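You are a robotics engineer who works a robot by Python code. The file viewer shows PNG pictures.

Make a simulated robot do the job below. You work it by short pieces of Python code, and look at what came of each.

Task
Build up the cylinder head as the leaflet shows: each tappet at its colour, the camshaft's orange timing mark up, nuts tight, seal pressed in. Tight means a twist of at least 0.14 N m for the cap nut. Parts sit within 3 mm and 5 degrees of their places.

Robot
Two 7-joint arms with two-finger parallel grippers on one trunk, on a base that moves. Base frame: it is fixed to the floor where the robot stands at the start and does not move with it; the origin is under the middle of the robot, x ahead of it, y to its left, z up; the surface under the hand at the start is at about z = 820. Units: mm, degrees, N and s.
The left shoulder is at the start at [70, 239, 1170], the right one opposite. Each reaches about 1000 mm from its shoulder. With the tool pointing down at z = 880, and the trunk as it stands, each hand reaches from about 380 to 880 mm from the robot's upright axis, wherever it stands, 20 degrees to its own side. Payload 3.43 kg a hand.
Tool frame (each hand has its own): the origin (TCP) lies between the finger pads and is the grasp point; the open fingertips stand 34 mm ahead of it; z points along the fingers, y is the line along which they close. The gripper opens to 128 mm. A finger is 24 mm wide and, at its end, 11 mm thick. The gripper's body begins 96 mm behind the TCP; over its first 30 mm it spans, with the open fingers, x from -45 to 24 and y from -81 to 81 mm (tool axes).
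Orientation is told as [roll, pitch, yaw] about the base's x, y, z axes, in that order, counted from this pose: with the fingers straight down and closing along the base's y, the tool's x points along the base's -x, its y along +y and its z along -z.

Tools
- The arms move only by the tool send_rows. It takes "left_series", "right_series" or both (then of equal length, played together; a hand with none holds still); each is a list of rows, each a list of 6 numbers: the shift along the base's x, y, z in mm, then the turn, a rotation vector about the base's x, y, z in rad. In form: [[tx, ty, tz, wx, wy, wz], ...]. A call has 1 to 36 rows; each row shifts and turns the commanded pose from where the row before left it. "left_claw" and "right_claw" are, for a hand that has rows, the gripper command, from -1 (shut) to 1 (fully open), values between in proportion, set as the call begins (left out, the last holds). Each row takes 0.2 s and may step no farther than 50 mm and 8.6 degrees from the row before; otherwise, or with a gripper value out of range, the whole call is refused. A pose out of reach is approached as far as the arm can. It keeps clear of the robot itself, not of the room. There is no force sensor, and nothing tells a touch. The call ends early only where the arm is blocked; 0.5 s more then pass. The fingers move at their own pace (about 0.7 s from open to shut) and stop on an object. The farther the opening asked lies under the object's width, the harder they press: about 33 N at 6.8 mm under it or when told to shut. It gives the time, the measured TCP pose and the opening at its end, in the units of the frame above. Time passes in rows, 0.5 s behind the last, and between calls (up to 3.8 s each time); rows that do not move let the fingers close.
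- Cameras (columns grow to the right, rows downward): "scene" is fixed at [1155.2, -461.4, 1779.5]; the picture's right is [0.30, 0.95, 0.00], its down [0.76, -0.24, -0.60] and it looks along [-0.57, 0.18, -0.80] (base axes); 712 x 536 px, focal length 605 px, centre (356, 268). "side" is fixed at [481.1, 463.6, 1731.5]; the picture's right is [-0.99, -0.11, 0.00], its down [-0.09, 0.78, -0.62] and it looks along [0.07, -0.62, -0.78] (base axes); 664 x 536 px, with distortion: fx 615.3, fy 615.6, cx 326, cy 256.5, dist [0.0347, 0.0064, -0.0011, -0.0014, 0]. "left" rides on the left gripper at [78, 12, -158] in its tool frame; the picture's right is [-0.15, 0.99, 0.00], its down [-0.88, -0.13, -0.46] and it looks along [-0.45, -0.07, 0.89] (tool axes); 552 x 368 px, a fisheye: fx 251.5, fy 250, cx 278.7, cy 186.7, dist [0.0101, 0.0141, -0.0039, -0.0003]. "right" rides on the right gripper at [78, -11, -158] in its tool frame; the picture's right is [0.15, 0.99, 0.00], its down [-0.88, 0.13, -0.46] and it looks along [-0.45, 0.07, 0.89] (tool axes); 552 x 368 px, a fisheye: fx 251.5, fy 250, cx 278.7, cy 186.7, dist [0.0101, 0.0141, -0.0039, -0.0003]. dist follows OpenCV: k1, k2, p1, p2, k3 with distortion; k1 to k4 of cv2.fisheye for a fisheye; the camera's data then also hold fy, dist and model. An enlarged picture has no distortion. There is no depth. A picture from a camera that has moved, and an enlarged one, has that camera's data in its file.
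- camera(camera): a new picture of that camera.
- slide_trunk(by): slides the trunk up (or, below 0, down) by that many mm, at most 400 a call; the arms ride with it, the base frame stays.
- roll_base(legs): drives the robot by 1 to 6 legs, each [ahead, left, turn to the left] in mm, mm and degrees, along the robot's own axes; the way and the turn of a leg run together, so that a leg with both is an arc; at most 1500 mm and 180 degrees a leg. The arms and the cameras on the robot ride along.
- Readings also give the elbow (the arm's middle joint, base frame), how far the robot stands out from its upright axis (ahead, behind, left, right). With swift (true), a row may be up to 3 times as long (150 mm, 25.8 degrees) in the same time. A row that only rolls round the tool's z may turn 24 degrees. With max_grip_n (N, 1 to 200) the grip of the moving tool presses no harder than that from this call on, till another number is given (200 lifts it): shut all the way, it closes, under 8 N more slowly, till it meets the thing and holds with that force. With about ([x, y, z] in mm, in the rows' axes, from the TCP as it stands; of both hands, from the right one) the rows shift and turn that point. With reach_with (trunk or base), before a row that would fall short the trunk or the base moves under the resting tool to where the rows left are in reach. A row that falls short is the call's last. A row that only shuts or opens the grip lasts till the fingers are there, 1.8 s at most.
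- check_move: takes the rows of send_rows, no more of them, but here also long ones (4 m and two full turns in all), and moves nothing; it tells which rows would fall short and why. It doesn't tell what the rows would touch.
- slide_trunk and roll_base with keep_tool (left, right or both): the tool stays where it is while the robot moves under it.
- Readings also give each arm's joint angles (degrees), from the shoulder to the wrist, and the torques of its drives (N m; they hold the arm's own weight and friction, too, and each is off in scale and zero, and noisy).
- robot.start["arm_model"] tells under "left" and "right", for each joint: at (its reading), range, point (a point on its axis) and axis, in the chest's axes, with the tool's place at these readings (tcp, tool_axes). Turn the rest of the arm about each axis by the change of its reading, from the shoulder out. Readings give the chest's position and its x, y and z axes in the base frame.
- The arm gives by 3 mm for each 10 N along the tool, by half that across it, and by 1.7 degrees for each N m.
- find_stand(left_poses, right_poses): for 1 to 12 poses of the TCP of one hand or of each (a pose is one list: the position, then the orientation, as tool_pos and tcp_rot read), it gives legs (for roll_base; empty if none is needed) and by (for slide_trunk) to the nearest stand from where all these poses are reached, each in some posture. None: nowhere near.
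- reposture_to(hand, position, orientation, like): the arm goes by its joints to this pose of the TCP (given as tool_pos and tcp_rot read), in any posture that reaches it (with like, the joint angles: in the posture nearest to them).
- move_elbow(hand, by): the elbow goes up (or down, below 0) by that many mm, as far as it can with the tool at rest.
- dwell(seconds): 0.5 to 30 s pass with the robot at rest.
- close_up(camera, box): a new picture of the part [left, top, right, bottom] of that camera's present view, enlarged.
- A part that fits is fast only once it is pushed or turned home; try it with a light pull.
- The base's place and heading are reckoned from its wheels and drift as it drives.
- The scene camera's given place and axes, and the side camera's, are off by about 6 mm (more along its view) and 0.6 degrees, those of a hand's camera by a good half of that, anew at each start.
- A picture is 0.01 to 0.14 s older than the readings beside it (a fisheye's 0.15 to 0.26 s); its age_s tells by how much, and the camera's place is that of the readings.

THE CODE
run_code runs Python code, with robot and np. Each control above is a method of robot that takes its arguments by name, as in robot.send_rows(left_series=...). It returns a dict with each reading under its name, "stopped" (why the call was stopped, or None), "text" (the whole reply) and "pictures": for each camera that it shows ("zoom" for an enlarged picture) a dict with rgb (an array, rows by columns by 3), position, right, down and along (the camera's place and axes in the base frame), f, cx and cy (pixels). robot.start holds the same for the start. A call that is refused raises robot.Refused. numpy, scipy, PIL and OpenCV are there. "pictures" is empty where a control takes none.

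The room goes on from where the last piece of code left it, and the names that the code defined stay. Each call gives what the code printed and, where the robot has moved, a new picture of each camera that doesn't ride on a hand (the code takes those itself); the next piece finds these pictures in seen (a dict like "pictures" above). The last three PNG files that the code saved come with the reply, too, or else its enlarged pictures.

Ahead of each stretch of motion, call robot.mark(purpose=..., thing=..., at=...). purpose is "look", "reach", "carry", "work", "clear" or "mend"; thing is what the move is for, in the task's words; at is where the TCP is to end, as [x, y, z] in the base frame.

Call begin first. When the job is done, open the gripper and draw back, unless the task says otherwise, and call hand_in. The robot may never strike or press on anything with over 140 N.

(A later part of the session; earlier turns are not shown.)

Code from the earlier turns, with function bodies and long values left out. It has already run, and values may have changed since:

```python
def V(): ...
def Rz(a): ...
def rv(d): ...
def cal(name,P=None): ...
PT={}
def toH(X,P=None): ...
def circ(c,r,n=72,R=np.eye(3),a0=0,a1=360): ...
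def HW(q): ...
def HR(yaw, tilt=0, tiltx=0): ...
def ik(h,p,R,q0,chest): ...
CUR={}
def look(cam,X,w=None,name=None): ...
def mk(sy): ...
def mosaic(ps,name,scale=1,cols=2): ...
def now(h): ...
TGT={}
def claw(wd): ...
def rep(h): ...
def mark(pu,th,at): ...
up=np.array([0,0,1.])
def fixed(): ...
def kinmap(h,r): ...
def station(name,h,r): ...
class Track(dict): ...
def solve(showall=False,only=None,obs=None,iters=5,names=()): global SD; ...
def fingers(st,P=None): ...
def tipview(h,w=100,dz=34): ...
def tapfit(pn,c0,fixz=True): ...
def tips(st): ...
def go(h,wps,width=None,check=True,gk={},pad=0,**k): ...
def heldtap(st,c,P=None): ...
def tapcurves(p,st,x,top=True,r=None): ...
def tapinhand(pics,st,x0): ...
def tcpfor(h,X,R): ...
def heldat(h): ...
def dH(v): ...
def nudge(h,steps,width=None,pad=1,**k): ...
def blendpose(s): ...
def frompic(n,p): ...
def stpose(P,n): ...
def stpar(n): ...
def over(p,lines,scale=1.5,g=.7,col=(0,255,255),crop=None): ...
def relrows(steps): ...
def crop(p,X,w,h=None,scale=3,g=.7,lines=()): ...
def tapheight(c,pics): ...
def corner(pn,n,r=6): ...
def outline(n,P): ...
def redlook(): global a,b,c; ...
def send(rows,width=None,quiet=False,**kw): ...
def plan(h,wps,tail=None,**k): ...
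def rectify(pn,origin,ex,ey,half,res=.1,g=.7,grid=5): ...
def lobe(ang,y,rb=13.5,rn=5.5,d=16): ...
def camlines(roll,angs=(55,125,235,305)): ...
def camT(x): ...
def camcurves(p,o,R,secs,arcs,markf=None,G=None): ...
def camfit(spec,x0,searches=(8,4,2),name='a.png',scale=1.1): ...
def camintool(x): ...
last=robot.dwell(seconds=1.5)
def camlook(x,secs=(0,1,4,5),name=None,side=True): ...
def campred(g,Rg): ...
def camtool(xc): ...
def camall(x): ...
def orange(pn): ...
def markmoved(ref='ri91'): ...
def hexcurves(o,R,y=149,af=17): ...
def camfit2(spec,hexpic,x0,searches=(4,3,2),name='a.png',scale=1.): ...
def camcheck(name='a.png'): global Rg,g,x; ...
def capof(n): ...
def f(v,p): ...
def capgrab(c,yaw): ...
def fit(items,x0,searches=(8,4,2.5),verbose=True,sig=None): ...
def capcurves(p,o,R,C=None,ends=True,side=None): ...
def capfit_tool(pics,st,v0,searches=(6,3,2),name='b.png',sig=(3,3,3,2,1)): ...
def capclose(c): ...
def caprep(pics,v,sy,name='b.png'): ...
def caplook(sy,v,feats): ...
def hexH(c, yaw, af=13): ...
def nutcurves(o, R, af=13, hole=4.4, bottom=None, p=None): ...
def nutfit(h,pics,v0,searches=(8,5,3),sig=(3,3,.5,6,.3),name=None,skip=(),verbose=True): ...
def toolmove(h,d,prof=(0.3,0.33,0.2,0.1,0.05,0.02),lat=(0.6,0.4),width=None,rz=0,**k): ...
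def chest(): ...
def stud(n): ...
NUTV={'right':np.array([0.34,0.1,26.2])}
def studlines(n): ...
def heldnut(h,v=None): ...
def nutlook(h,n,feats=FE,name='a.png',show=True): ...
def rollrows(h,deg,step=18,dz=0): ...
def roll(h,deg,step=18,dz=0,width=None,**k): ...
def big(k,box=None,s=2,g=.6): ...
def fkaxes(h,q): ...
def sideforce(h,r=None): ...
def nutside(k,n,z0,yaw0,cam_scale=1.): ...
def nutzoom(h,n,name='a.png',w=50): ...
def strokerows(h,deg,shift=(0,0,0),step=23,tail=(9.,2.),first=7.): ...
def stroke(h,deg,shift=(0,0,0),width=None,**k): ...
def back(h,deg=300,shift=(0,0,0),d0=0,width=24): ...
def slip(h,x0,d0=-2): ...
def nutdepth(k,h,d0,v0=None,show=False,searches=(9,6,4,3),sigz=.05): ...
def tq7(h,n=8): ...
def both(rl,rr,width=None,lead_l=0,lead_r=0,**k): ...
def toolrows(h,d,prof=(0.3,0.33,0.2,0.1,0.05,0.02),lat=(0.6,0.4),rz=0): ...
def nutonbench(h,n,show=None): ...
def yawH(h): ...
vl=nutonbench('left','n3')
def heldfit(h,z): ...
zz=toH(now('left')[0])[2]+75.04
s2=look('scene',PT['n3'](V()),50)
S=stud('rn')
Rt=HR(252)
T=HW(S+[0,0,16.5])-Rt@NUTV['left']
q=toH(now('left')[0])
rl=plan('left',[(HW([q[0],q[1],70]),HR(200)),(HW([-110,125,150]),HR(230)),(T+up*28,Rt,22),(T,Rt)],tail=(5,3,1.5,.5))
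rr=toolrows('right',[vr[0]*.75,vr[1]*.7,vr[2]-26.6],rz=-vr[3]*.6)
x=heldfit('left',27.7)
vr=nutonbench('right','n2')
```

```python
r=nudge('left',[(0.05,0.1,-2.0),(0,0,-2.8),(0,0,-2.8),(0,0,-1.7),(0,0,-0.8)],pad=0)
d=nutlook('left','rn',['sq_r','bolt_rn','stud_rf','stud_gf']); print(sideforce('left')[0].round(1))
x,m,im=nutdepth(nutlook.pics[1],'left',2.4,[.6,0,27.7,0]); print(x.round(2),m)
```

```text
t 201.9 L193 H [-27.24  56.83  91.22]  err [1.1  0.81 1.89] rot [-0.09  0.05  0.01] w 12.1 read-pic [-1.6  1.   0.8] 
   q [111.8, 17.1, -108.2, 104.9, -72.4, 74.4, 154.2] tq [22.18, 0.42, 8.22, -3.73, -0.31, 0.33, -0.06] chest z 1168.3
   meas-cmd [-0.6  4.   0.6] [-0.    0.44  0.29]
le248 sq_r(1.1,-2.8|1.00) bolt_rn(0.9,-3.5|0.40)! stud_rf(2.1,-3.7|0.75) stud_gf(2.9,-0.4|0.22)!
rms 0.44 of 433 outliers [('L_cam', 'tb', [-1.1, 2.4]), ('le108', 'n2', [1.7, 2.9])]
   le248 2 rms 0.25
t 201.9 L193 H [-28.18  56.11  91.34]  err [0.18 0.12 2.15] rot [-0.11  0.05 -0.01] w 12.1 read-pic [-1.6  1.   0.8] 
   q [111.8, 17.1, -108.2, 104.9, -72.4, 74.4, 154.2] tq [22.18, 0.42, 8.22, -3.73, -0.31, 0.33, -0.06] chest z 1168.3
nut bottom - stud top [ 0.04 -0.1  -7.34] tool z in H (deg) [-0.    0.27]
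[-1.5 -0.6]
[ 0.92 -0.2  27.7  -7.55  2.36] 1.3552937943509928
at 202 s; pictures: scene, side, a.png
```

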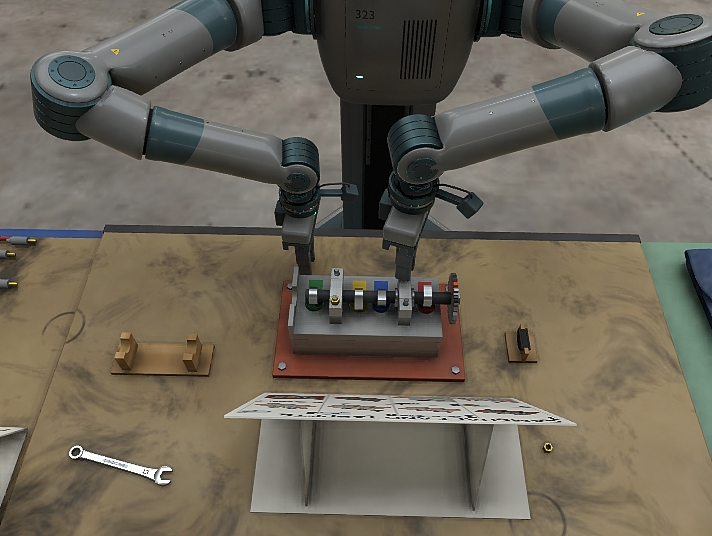

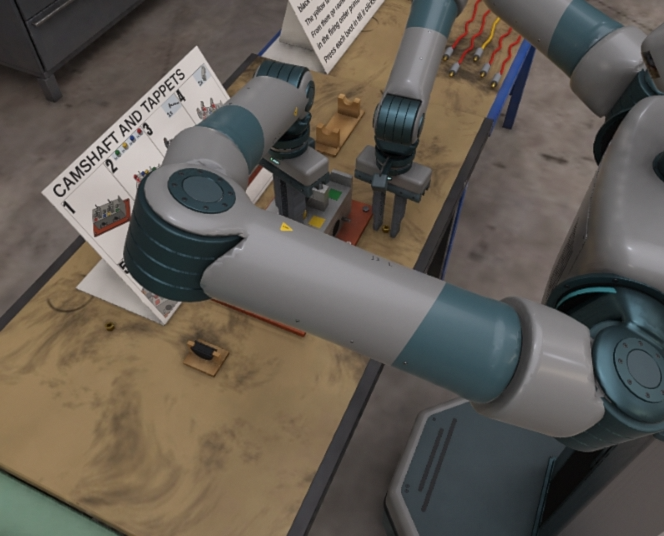

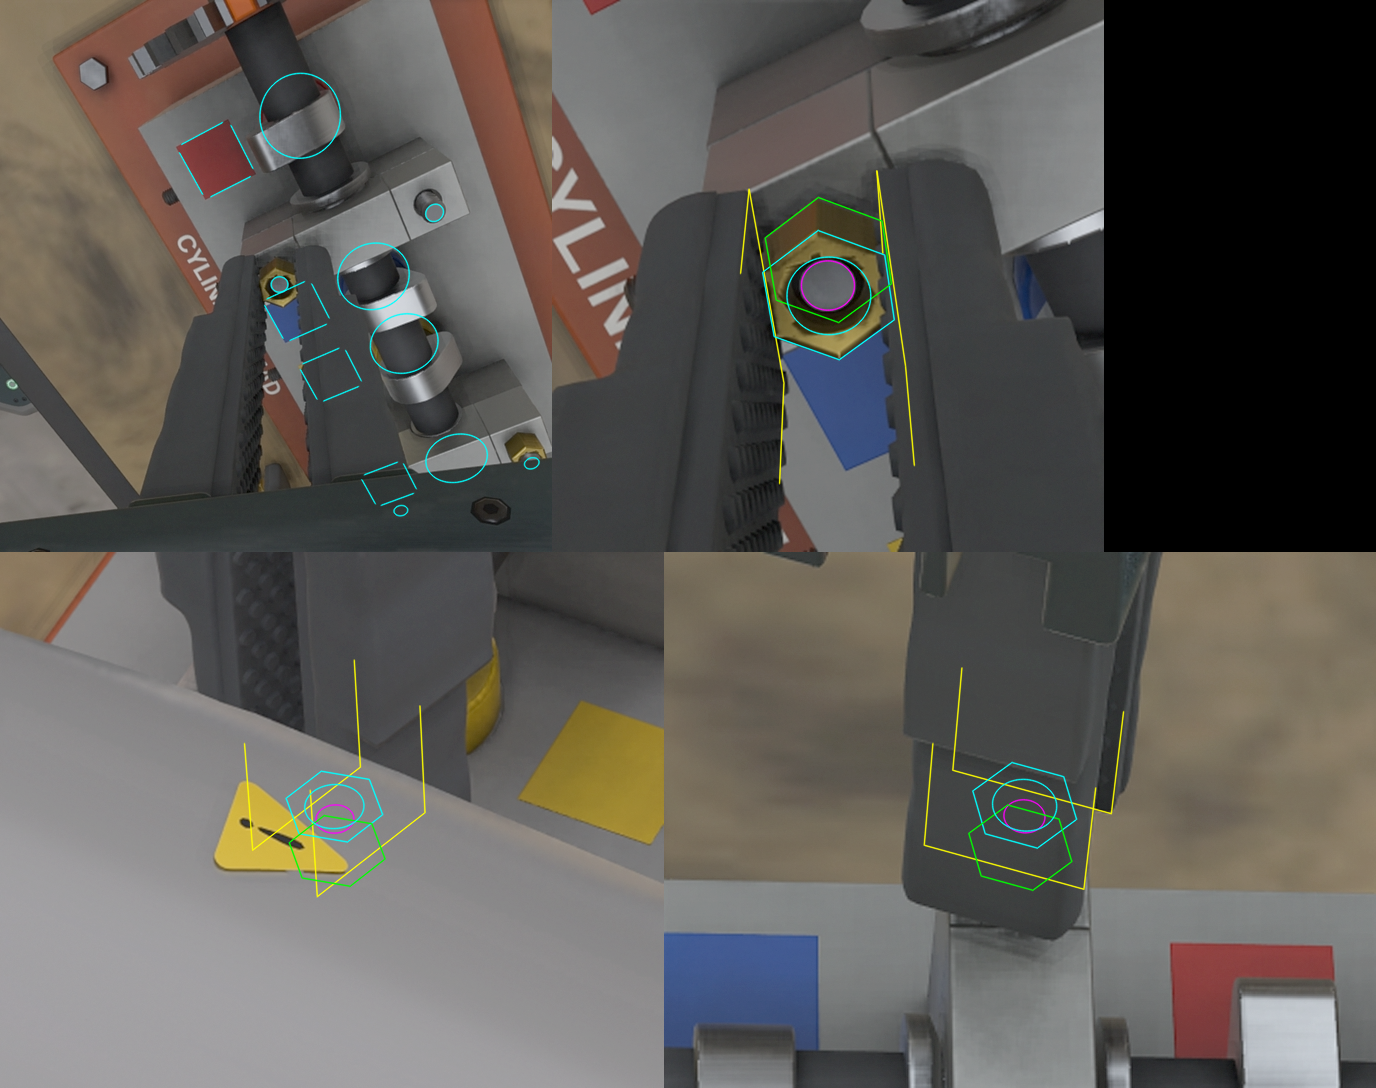

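```python
print(robot.check_move(left_series=strokerows('left',310,(0,.45,0)))['text'], last["left joints allow a turn about the tool's z of"])
mark('work','cap nut',now('left')[0]-up*5)
r=stroke('left',310,(0,0.45,0))
b=nutzoom('left','rn'); x,m,im=nutdepth(b,'left',1.4,[.6,0,27.7,0]); print(x.round(2),m)
```

```text
every row is in reach [330.0, -20.0]
t 205.7 L195 H [-27.52  55.99  90.29]  err [ 0.66 -0.57 -1.05] rot [-0.54 -0.52 -0.04] w 12.1 read-pic [-0.8 -0.3 -0. ] 
   q [96.7, 19.5, -88.2, 105.6, -83.6, 91.8, -151.7] tq [23.97, 0.21, 9.25, -0.76, 0.96, 0.54, 0.0] chest z 1167.8
   meas-cmd [-0.9  2.5 -0.4] [-0.56 -0.08  0.2 ]
   side force [ 3.3 -1. ] None [20.0, -350.0]
[ 0.48  0.   27.7  -0.74  1.56] 0.7525750851283683
at 206 s; pictures: scene, side, a.png
```

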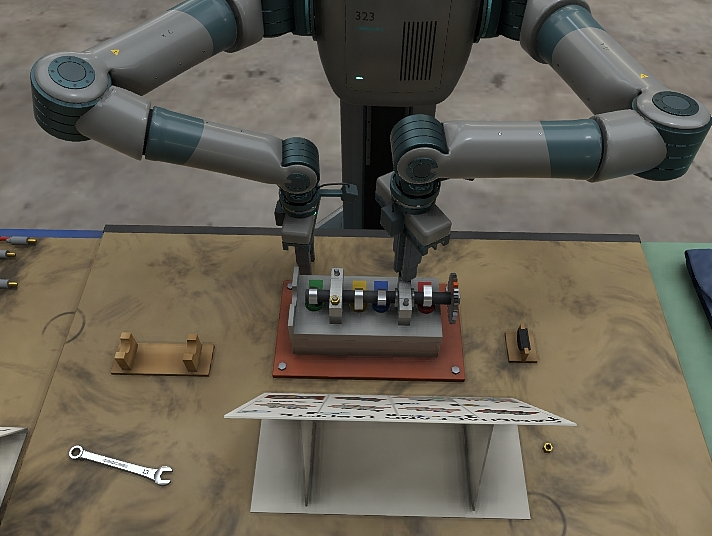

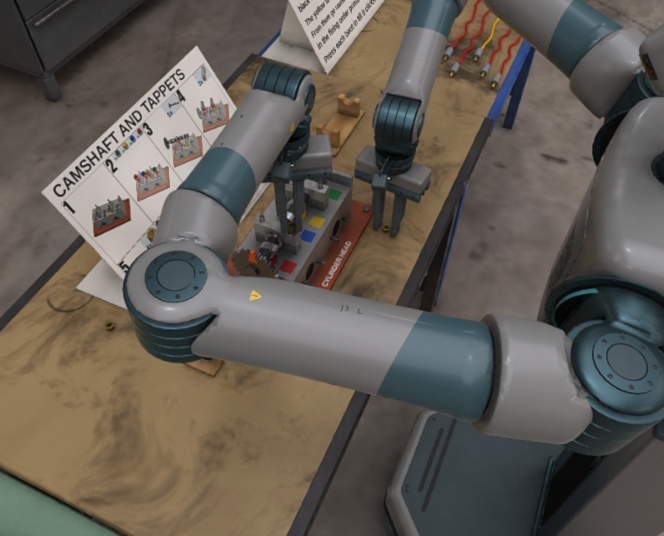

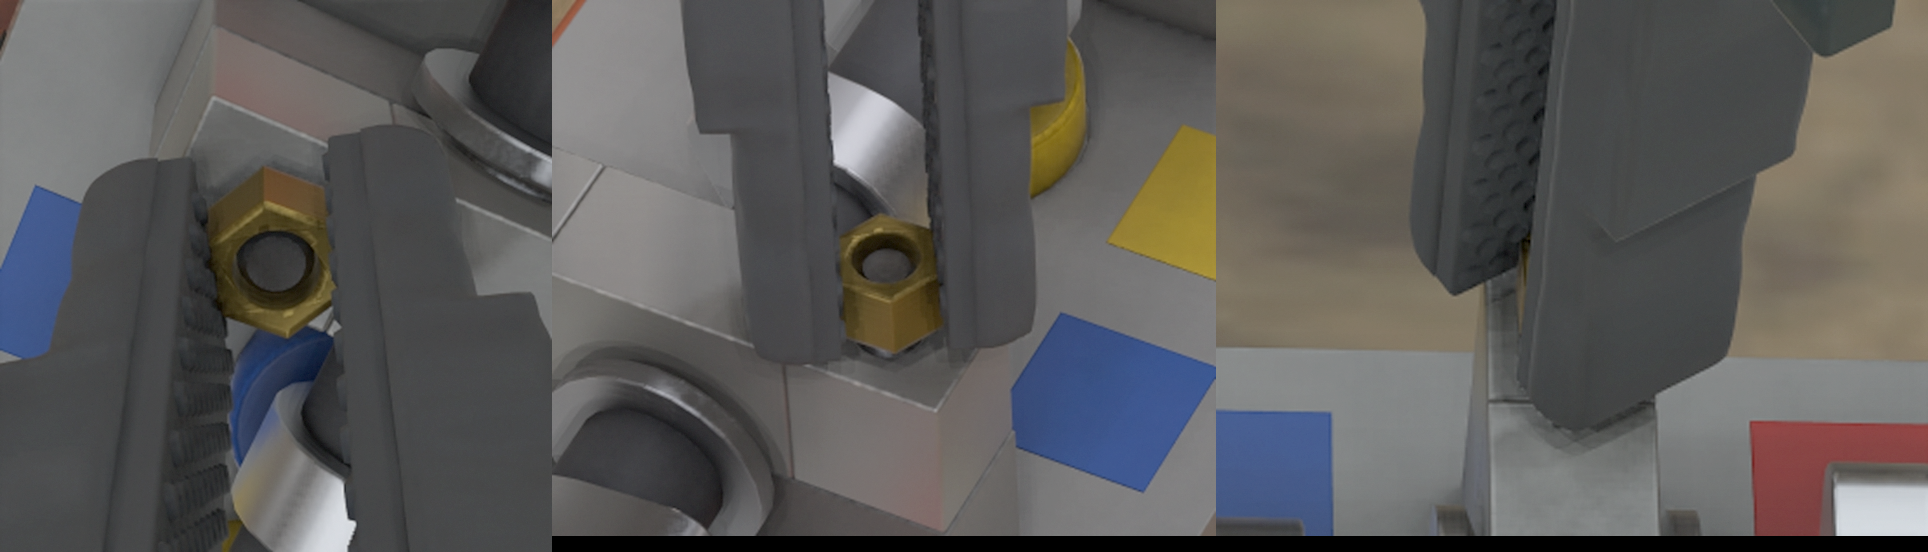

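```python
def rundown(h,n,strokes=3,depth=1.5,sb=(0,0,0)):
    ims=[]; sb=np.array(sb,float)
    for i in range(strokes):
        x,m=back(h,300,sb,depth); ims.append(back.im)
        zt=toH(now(h)[0])[2]-(61+depth); print('   nut top in tool by pose',round(zt,1))
        if not(abs(x[0])<2.2 and abs(x[1])<2.2 and abs(x[3])<8 and 24.6<zt<29): mosaic(ims,'b.png',cols=3); raise RuntimeError('check')
        stroke(h,300,(-sb[0],-sb[1],-1.0),width=0); depth-=1.04
        b=tipview(h,50,28); x2,m,im=nutdepth(b,h,depth,[x[0],0,26.5,0],searches=(12,8,5,3)); print('   after',x2.round(2),m.round(2)); ims.append(im)
        if not(11.5<last[h+'_width']<12.6): mosaic(ims,'b.png',cols=3); raise RuntimeError('width')
        e=Rz(-V()['H'][3])@TGT[h][1]@rv([0,0,-300])@np.array([x[0],x[1],0]); sb=np.array([sb[0]+.5*e[0],sb[1]+.5*e[1],np.clip(26.5-zt,-.7,.7)*.6]); print('   next shift',sb.round(2))
    mosaic(ims,'b.png',cols=3); return depth,sb
dep,sb=rundown('left','rn',3,1.55)
```

```text
t 210.0 L197 H [-28.35  56.43  89.44]  err [-0.84  0.44 -0.86] rot [0.52 0.5  0.06] w 24.0 read-pic [-0.8  1.   1.4] 
   q [111.0, 17.4, -107.2, 105.2, -73.2, 75.3, 144.7] tq [25.26, 0.99, 9.85, -2.49, 0.0, 0.17, 0.07] chest z 1168.9
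   meas-cmd [-1.7  3.2 -1.2] [-0.04  0.43  0.29]
   side force [-0.4  0.1] None [320.0, -30.0]
   nut in tool [ 0.06  0.72 26.5  -0.46  1.34] 0.48
   nut top in tool by pose 26.9
t 214.2 L199 H [-28.68  57.2   88.19]  err [-0.33  0.77 -0.24] rot [-0.44 -0.39 -0.27] w 12.3 read-pic [-1.3 -0.9 -0.2] 
   q [96.7, 19.6, -88.4, 105.7, -83.6, 91.6, -151.9] tq [24.55, 1.04, 10.2, -0.92, 0.82, 0.56, 0.09] chest z 1166.2
   meas-cmd [-2.1  3.7 -1.4] [-0.48  0.03 -0.01]
   side force [ 2.8 -1.1] None [20.0, -350.0]
   after [-0.27  0.03 26.5  -0.22  0.49] 0.78
   next shift [ 0.33 -0.14 -0.23]
t 218.4 L201 H [-27.51  56.84  88.36]  err [ 0.84 -0.22  0.4 ] rot [0.48 0.47 0.22] w 24.0 read-pic [-2.7  0.7  0. ] 
   q [110.3, 17.6, -106.5, 105.1, -73.7, 75.9, 144.7] tq [24.62, 1.27, 8.88, -2.51, 0.12, 0.13, 0.12] chest z 1169.4
   meas-cmd [-1.2  3.7 -1. ] [-0.    0.51  0.24]
   side force [0.  0.3] None [320.0, -30.0]
   nut in tool [-0.51  0.   26.5  -0.09  0.32] 0.6
   nut top in tool by pose 26.8
t 222.6 L203 H [-28.29  57.14  87.7 ]  err [-0.45  0.16  0.34] rot [-0.5  -0.32 -0.14] w 11.9 read-pic [-1.6 -0.3 -0.4] 
   q [96.3, 19.7, -88.5, 105.7, -83.9, 91.6, -151.9] tq [22.64, 1.16, 9.36, -1.29, 0.49, 0.36, 0.02] chest z 1169.6
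   meas-cmd [-1.7  3.7 -0.7] [-0.5   0.18  0.07]
   side force [ 1.5 -0.4] None [20.0, -350.0]
   after [-0.91 -0.22 26.5   0.15 -0.17] 0.74
   next shift [ 0.22 -0.37 -0.21]
t 226.8 L205 H [-27.27  55.65  86.61]  err [ 0.81 -1.12 -0.88] rot [ 0.58  0.29 -0.1 ] w 24.0 read-pic [-0.8  1.1 -0.3] 
   q [109.6, 17.5, -106.2, 105.2, -74.3, 76.1, 144.9] tq [25.05, 1.18, 8.72, -2.79, 0.2, 0.3, 0.08] chest z 1170.8
   meas-cmd [-0.8  2.8 -1.6] [ 0.08  0.48 -0.  ]
   side force [ 0.4 -0.3] None [320.0, -30.0]
   nut in tool [-1.02  0.09 26.5   0.17 -0.67] 0.76
   nut top in tool by pose 26.1
t 230.9 L207 H [-27.85  57.22  85.75]  err [-0.37  1.2   0.14] rot [-0.66 -0.44  0.34] w 12.2 read-pic [-0.7  1.2  0.1] 
   q [96.0, 19.6, -88.7, 105.8, -84.3, 91.3, -151.6] tq [24.96, 1.33, 10.99, -1.97, -0.21, 0.53, 0.05] chest z 1171.0
   meas-cmd [-1.3  3.7 -1.5] [-0.58  0.02  0.31]
   side force [-1.1 -1.2] None [20.0, -350.0]
   after [-0.17 -0.16 26.5  -0.37 -1.76] 0.48
   next shift [ 0.01 -0.84  0.22]
at 231 s; pictures: scene, side, b.png
```

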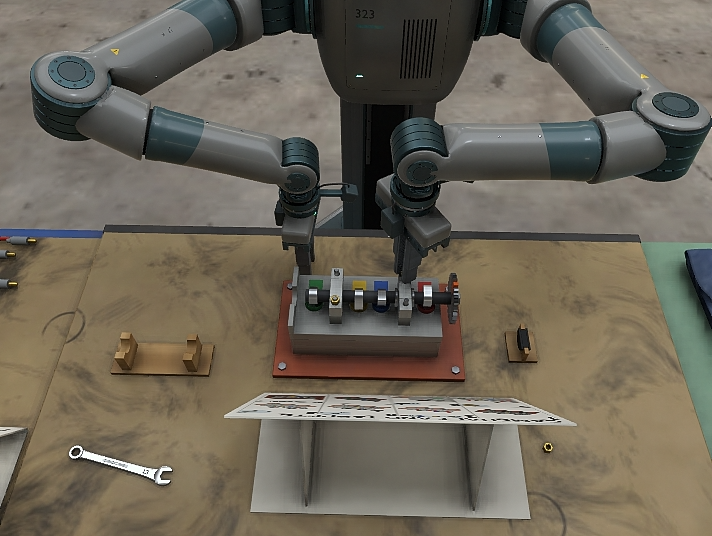

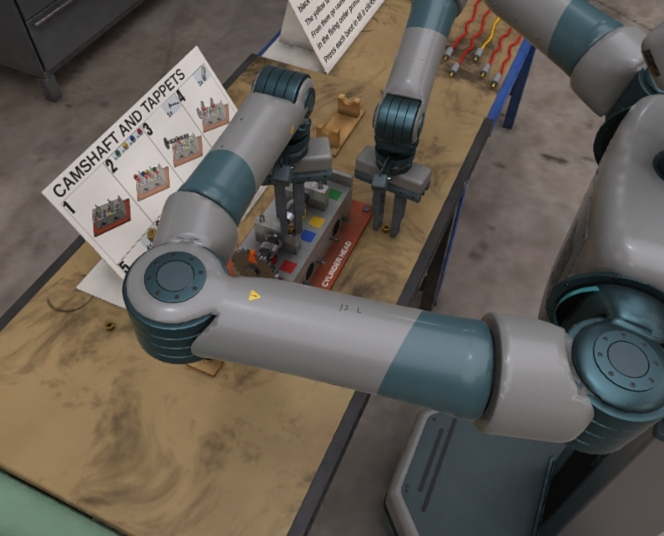

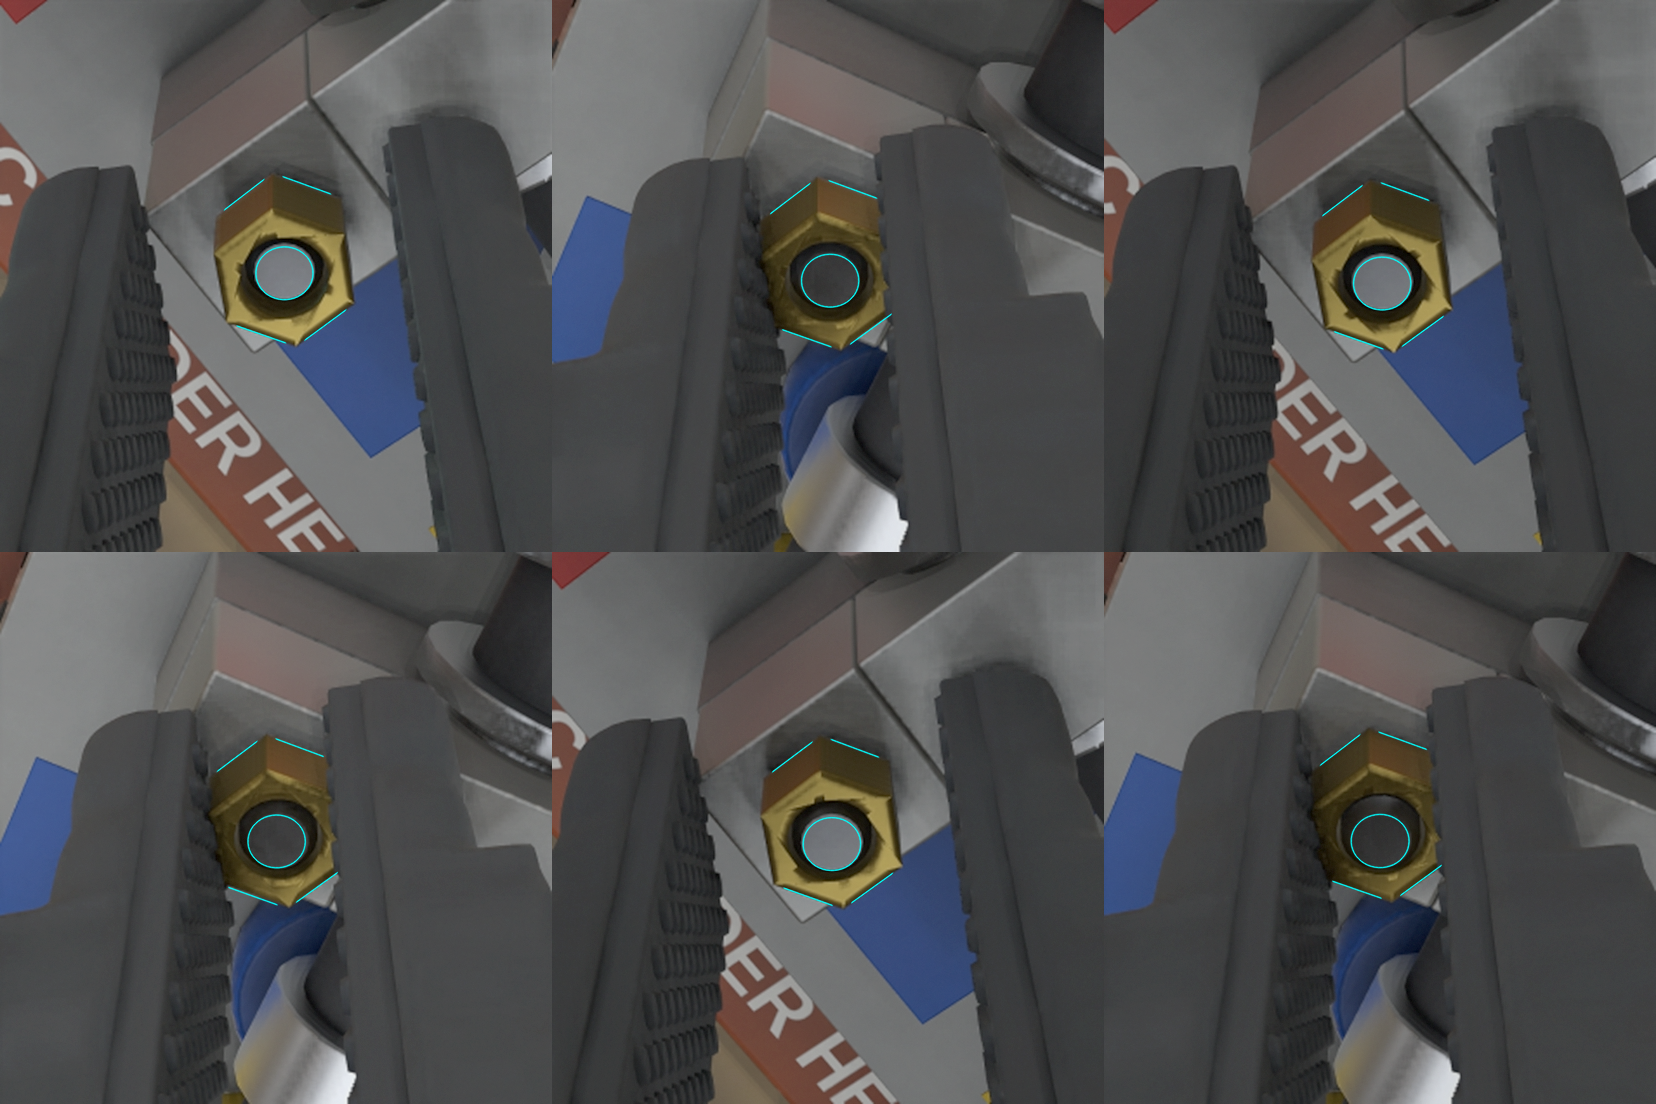

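```python
def finish(h,sb,dep,first=200):
    x,m=back(h,300,sb,dep); ims=[back.im]; zt=toH(now(h)[0])[2]-(61+dep); print('   nut top in tool by pose',round(zt,1))
    assert abs(x[0])<2.2 and abs(x[1])<2.2 and abs(x[3])<8 and 24.8<zt<29
    stroke(h,first,(-sb[0],-sb[1],-0.5),width=0,step=21); x=slip(h,x); ims.append(slip.im); tot=first; st=62
    while tot<300 and abs(x[3])<7:
        st=min(st,305-tot); stroke(h,st,first=8.,step=11,tail=(6.,3.) if st>30 else None); tot+=st; x=slip(h,x); ims.append(slip.im); print('turned',tot); st=14
    mosaic(ims[-3:],'b.png',cols=3); return x
x=finish('left',np.array([0.1,-0.6,0.5]),dep)
```

```text
t 235.1 L209 H [-28.29  56.51  86.34]  err [-0.53 -0.11  0.09] rot [0.53 0.54 0.  ] w 24.2 read-pic [-0.8  0.9 -0.4] 
   q [109.7, 17.6, -105.9, 105.1, -74.1, 76.4, 145.0] tq [24.5, 1.1, 9.28, -2.61, 0.17, 0.32, 0.07] chest z 1166.9
   meas-cmd [-1.7  3.9 -1.3] [-0.05  0.58  0.33]
   side force [ 0.3 -0.3] None [320.0, -30.0]
   nut in tool [ 0.46 -0.22 26.5  -0.96 -0.87] 0.52
   nut top in tool by pose 26.9
t 238.5 L211 H [-28.28  58.18  85.42]  err [ 0.1   1.07 -0.42] rot [ 0.01 -0.88 -0.22] w 12.0 read-pic [-0.6 -0.2  0.5] 
   q [99.9, 19.3, -93.3, 105.8, -82.0, 87.7, -52.0] tq [26.25, -0.1, 10.71, -2.23, -0.07, -0.19, 0.07] chest z 1168.6
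   meas-cmd [-1.7  4.8 -1.8] [-0.04 -0.31  0.09]
   side force [-0.7  1.5] None [120.0, -250.0]
   nut in tool [ 0.18 -0.06 26.3  -0.48 -1.96] 0.58 w 12.0 j7 tq 0.07
t 240.7 L213 H [-27.2   57.74  85.28]  err [ 1.08 -0.44 -0.14] rot [-0.61  0.16  0.23] w 13.0 read-pic [-1.3  0.4  0.6] 
   q [97.7, 19.7, -90.4, 105.8, -83.3, 89.7, -113.7] tq [24.92, 3.08, 9.68, -1.36, 0.0, 1.11, -0.13] chest z 1168.9
   meas-cmd [-0.6  4.3 -1.9] [-0.65 -0.14  0.32]
   side force [-0.1 -3.4] None [50.0, -290.0]
   nut in tool [  0.78  -0.11  26.3  -14.82  -2.01] 0.63 w 13.0 j7 tq -0.13
turned 262
at 241 s; pictures: scene, side, b.png
```

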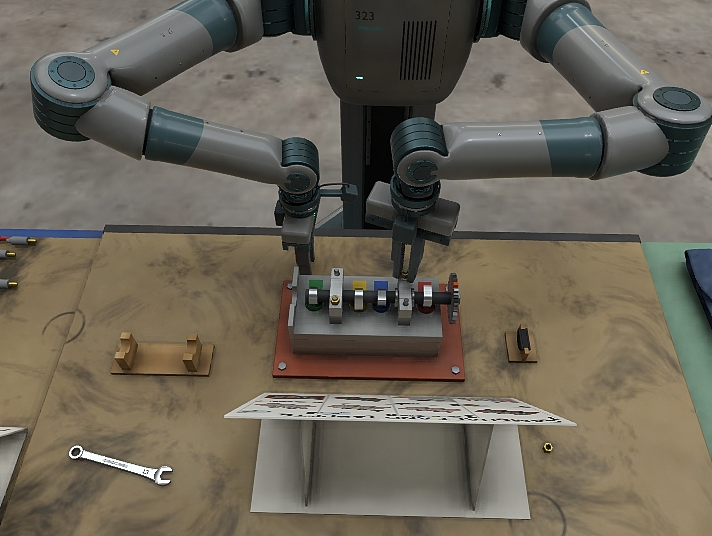

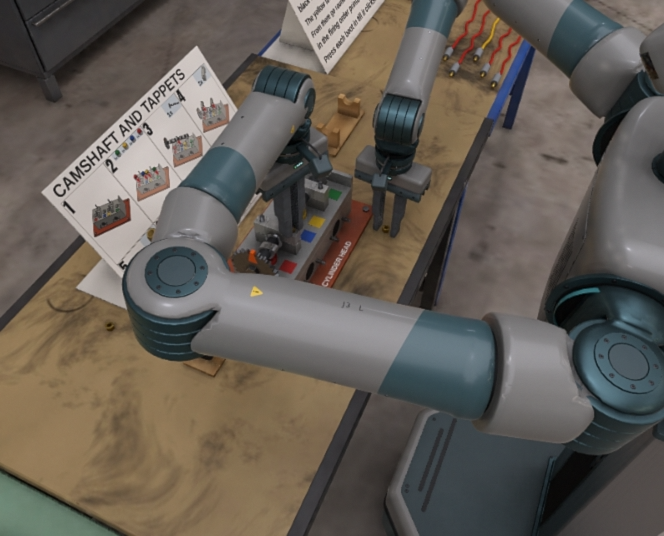

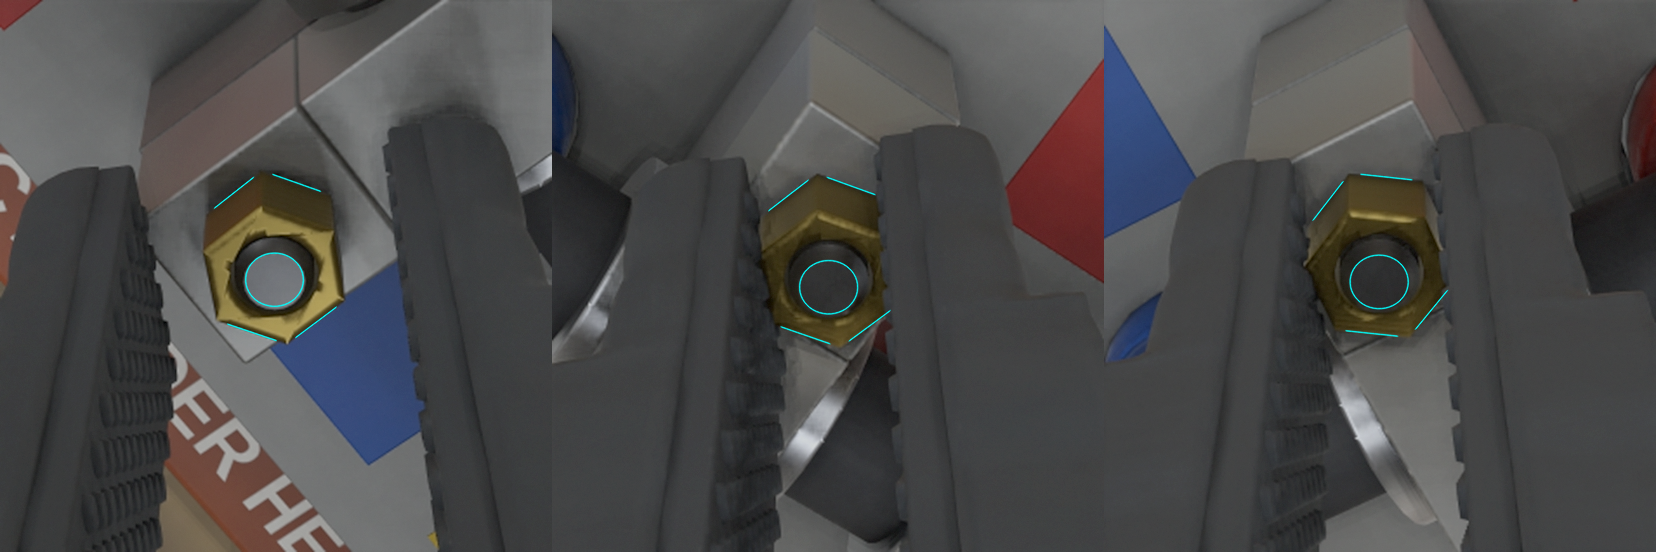

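```python
fixed()
def box(o,R,xr,yr,zr):
    L=[]
    for z in zr: L.append(o+np.array([[xr[0],yr[0],z],[xr[1],yr[0],z],[xr[1],yr[1],z],[xr[0],yr[1],z],[xr[0],yr[0],z]])@R.T)
    for x in xr:
        for y in yr: L.append(o+np.array([[x,y,zr[0]],[x,y,zr[1]]])@R.T)
    return L
def handlines(h):
    o,R=now(h); sy=1 if h=='left' else -1
    return box(o,R,(-24,24),(-65,65),(-150,-96))+[(l,(255,0,255)) for l in box(o,R,(60,105),(sy*12-22,sy*12+22),(-185,-145))]+[(circ(o+R@[0,0,z],40,48,R),(255,255,0)) for z in(-160,-190,-220)]
ims=[]
for h in('right','left'):
    o,R=now(h)
    for cam in('scene','side'):
        k=look(cam,o+R@[20,0,-130],170); ims.append(over(cal(k),handlines(h),1.3))
mosaic(ims,'a.png',cols=2)
```

```text
at 241 s; pictures: a.png
```

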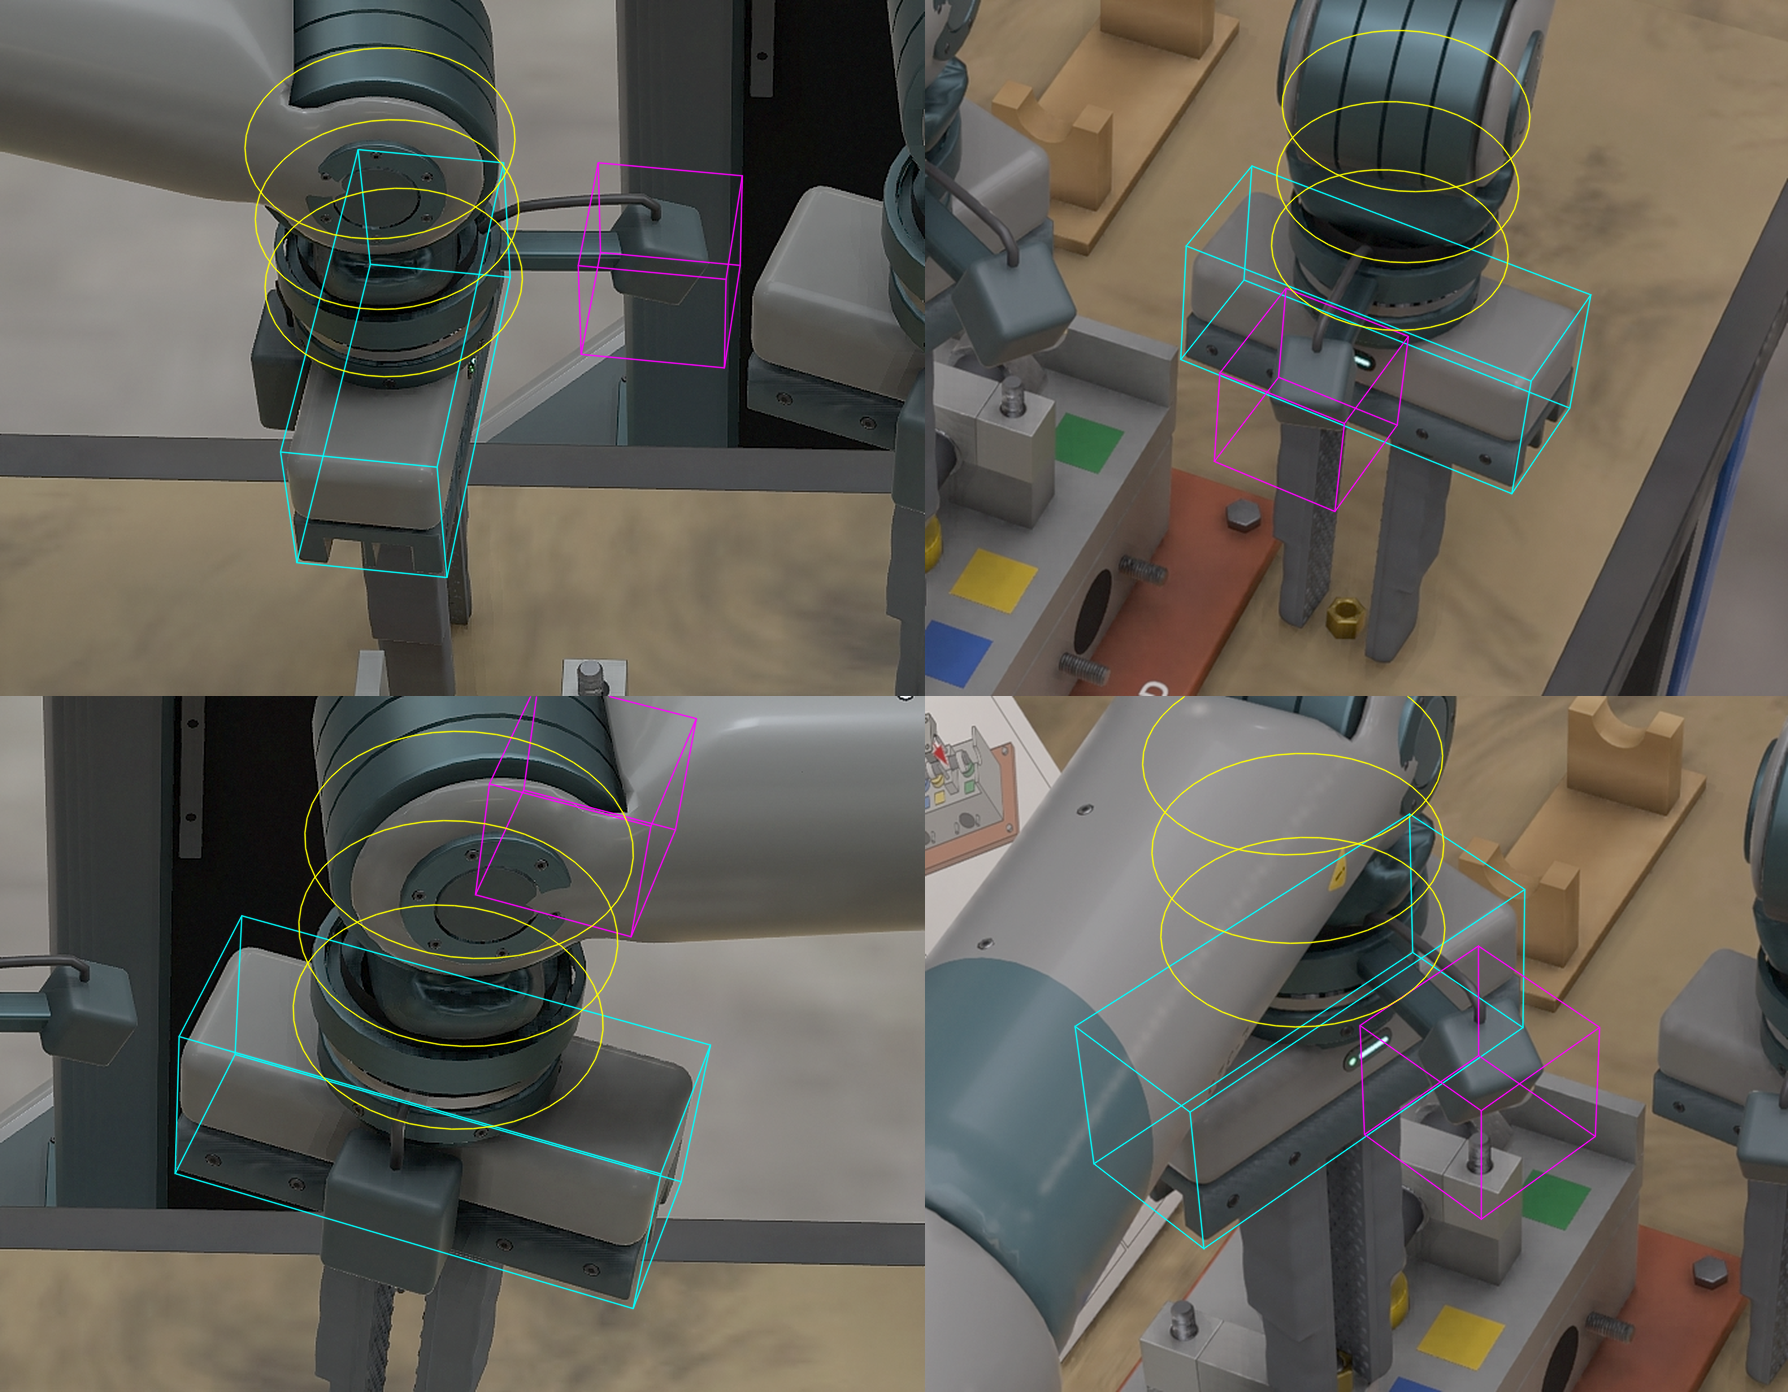

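```python
LF=np.array([[130,-175.5,-80],[130,244.5,-80],[280,244.5,180],[280,-175.5,180],[130,-175.5,-80]],float)
def handpts(h,w=26):
    sy=1 if h=='left' else -1; P_=[]
    def bx(xr,yr,zr,st=6):
        g=np.stack(np.meshgrid(*[np.linspace(a,b,int(abs(b-a)/st)+2) for a,b in(xr,yr,zr)]),-1).reshape(-1,3); P_.append(g)
    bx((-24,24),(-66,66),(-143,-96)); bx((-45,-24),(-22,22),(-135,-96)); bx((62,100),(sy*12-19,sy*12+19),(-183,-146)); bx((30,65),(-5,20),(-180,-155)); bx((-15,15),(-w/2-22,w/2+22),(-96,10)); bx((-12,12),(-w/2-12,w/2+12),(10,34))
    for z in np.arange(-140,-300,-8): P_.append(circ([0,0,z],37 if z>-200 else 52,36))
    return np.concatenate(P_)
def leafdist(h,p,R,pts):
    Q=(p+pts@R.T-HW([0,0,0]))@Rz(V()['H'][3]); e1=np.array([0,1.,0]); e2=np.array([150,0,260.])/np.hypot(150,260); D=Q-LF[0]
    a=np.clip(D@e1,0,420); b=np.clip(D@e2,0,300.2); dd=np.linalg.norm(D-a[:,None]*e1-b[:,None]*e2,axis=1); i=dd.argmin(); return dd[i],pts[i]
def pathclear(h,rows,start=None):
    p,R=start or now(h); pts=handpts(h); out=[]
    for r_ in rows:
        for f in(.5,.5):
            p=p+np.array(r_[:3])*f; R=rv(np.degrees(r_[3:])*f)@R; out.append(leafdist(h,p,R,pts)[0])
    return np.round(out[1::2],0),min(out)
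c4=np.array([213.2,287.3,-75.04]); pts=handpts('left')
for z in(26.5,40,54,90,130): print(z,leafdist('left',HW(c4+[0,0,z]),HR(82.8),pts))
q=toH(now('left')[0]); y0=yawH('left'); print(y0)
rl=plan('left',[(HW(q+[0,0,24]),None,8),(HW(q+[8,25,52]),HR(y0+12),25),(HW([90,270,135]),HR(55)),(HW(c4+[-18,28,130]),HR(82.8)),(HW(c4+[0,2,54]),HR(82.8))],tail=(5,3,1.5,.5))
print(len(rl),pathclear('left',rl)); print(robot.check_move(left_series=rl)['text'])
k1=look('side',HW([205,244,50]),260); k2=look('scene',HW([205,244,50]),200)
mosaic([over(cal(k),[HW_ for HW_ in [np.array([HW(x) for x in LF])]],1.3) for k in(k1,k2)],'a.png',cols=2)
```

```text
26.5 (np.float64(8.941365977639796), array([  31.76260536,  -18.97727326, -140.        ]))
40 (np.float64(11.64718773436019), array([  31.76260536,  -18.97727326, -140.        ]))
54 (np.float64(14.326129917857946), array([  24.        ,  -37.30434783, -143.        ]))
90 (np.float64(11.672033968341667), array([  24.        ,  -60.26086957, -143.        ]))
130 (np.float64(10.762035873901674), array([  24. ,  -66. , -119.5]))
-19.76415721585652
21 (array([190., 200., 204., 199., 184., 169., 155., 141., 127., 113.,  96.,
        73.,  45.,  37.,  29.,  21.,  18.,  17.,  17.,  16.,  16.]), np.float64(16.324795929475247))
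every row is in reach
at 241 s; pictures: scene, side, a.png
```

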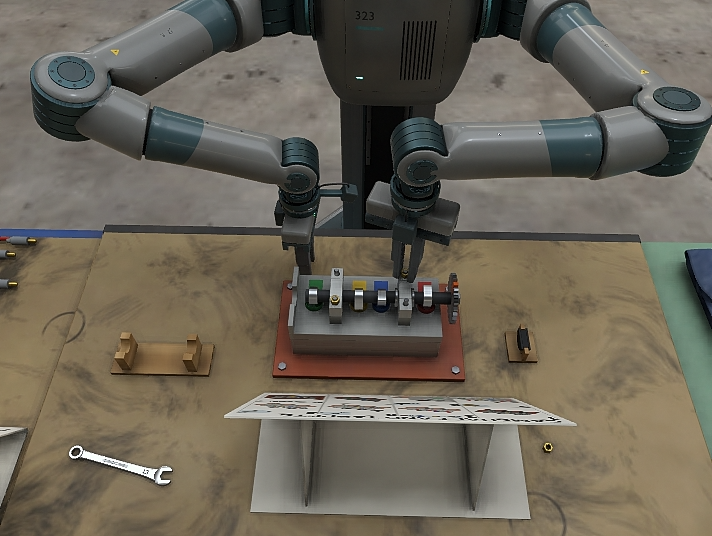

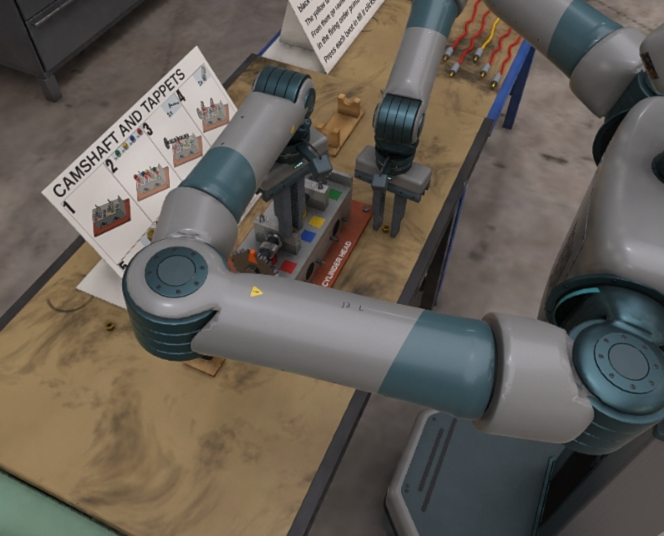

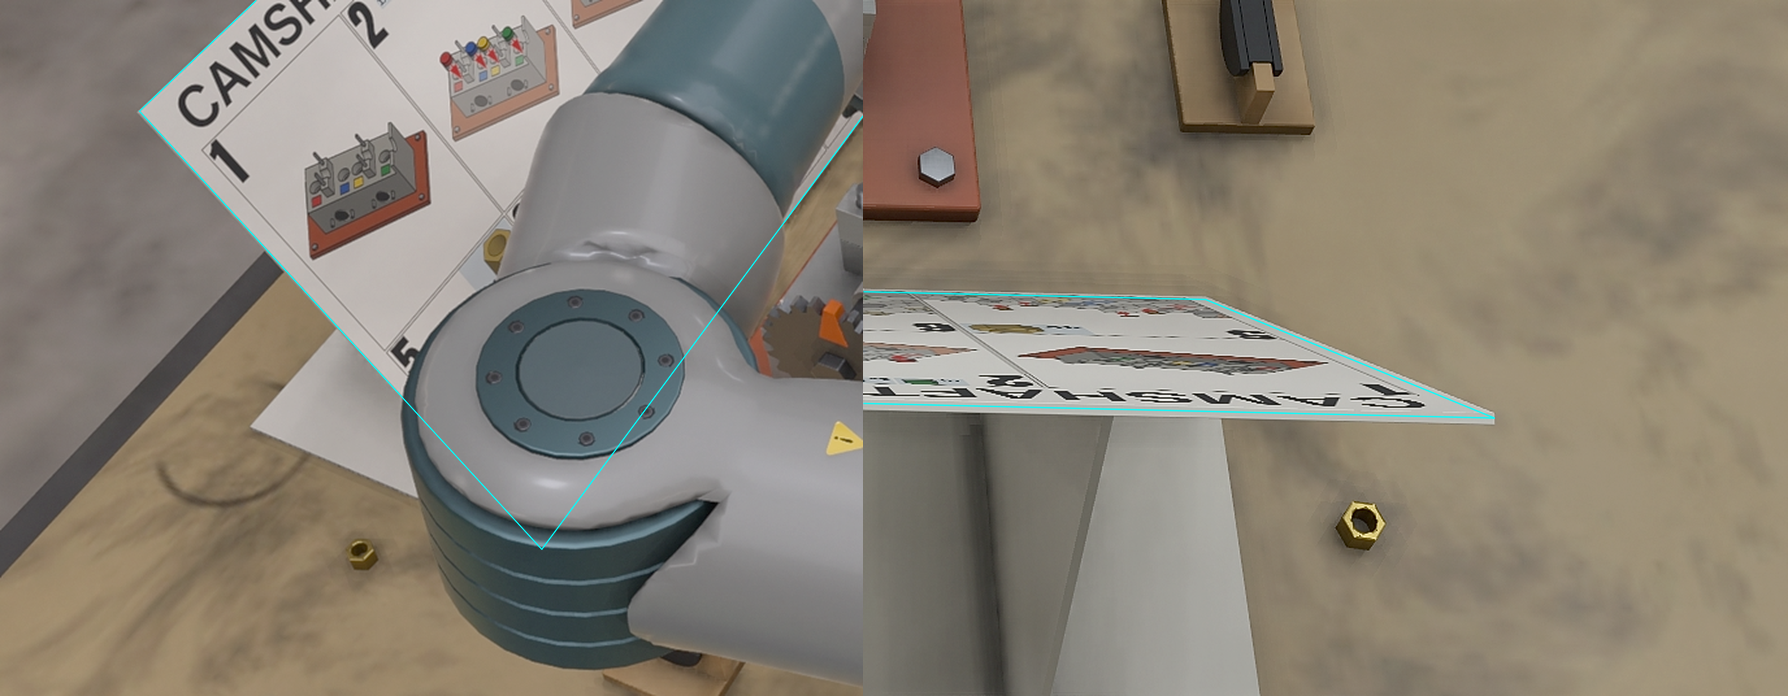

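```python
vr=nutonbench('right','n2'); assert abs(vr[0])<1.5 and abs(vr[1])<2.5 and 25<vr[2]<28.5
mark('reach','cap nut',now('right')[0])
send({'left':[[0.]*6],'right':[[0.]*6]},{'left':26,'right':0})
zz=toH(now('right')[0])[2]+75.04; print(zz); a=look('right',PT['n2'](V()),60); v,im=nutfit('right',[a],[vr[0],0,(zz+vr[2])/2,0,12.0],(8,6,4),sig=(3,.3,.1,6,.3),skip=(1,4)); NUTV['right']=np.array([v[0],0.1,v[2]])
fixed(); s=look('side',PT['n2'](V()),50); mosaic([over(cal(a),heldnut('right'),1.),over(cal(s),heldnut('right')+fingers(CUR['right']),1.)],'a.png',cols=2)
S=stud('gn')
for y in(45,55): print(y,ik('right',HW(S+[0,0,42]),HR(y),np.array([104,27,-98,99,-78,86,-150]),chest()))
```

```text
expected [-0.86  0.41 27.17  0.   12.2 ]
  fit [-0.49, 0.86, 27.21, 0.92, 12.03] n 60 med 0.27
t 241.3 L215 H [-26.91  58.97  85.41]  err [-240.11 -230.33  106.45] rot [   0.61   -0.22 -102.58] w 26.6 read-pic [-1.1 -0.8  0.8] 
   q [97.8, 19.5, -90.5, 105.6, -83.2, 90.1, -113.9] tq [25.03, 0.91, 9.42, -1.61, 0.07, 0.35, 0.13] chest z 1168.1
t 241.3 R216 H [-138.7  -122.19  -47.8 ]  err [-0.21  1.44  1.06] rot [0.12 0.11 0.02] w 12.1 read-pic [ 0.1 -1.5  0.7] 
   q [101.0, 37.0, -117.9, 133.2, -98.5, 68.9, 11.4] tq [20.21, 0.04, 6.77, 0.58, 0.09, 0.1, -0.1] chest z 1168.1
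   meas-cmd [-0.3  5.5 -1.8] [-0.1  -0.09  0.31]
   meas-cmd [-0.8  1.1 -0.3] [ 0.02 -0.09  0.11]
27.24380382037502
  fit [-0.68, 0.14, 27.23, 0.14, 12.02] n 40 med 0.21
45 (array([ 105.,   30.,  -98.,  110.,  -78.,   85., -146.]), np.float64(0.0))
55 (array([ 104.,   30.,  -97.,  110.,  -78.,   86., -156.]), np.float64(0.0))
at 241 s; pictures: scene, side, a.png
```

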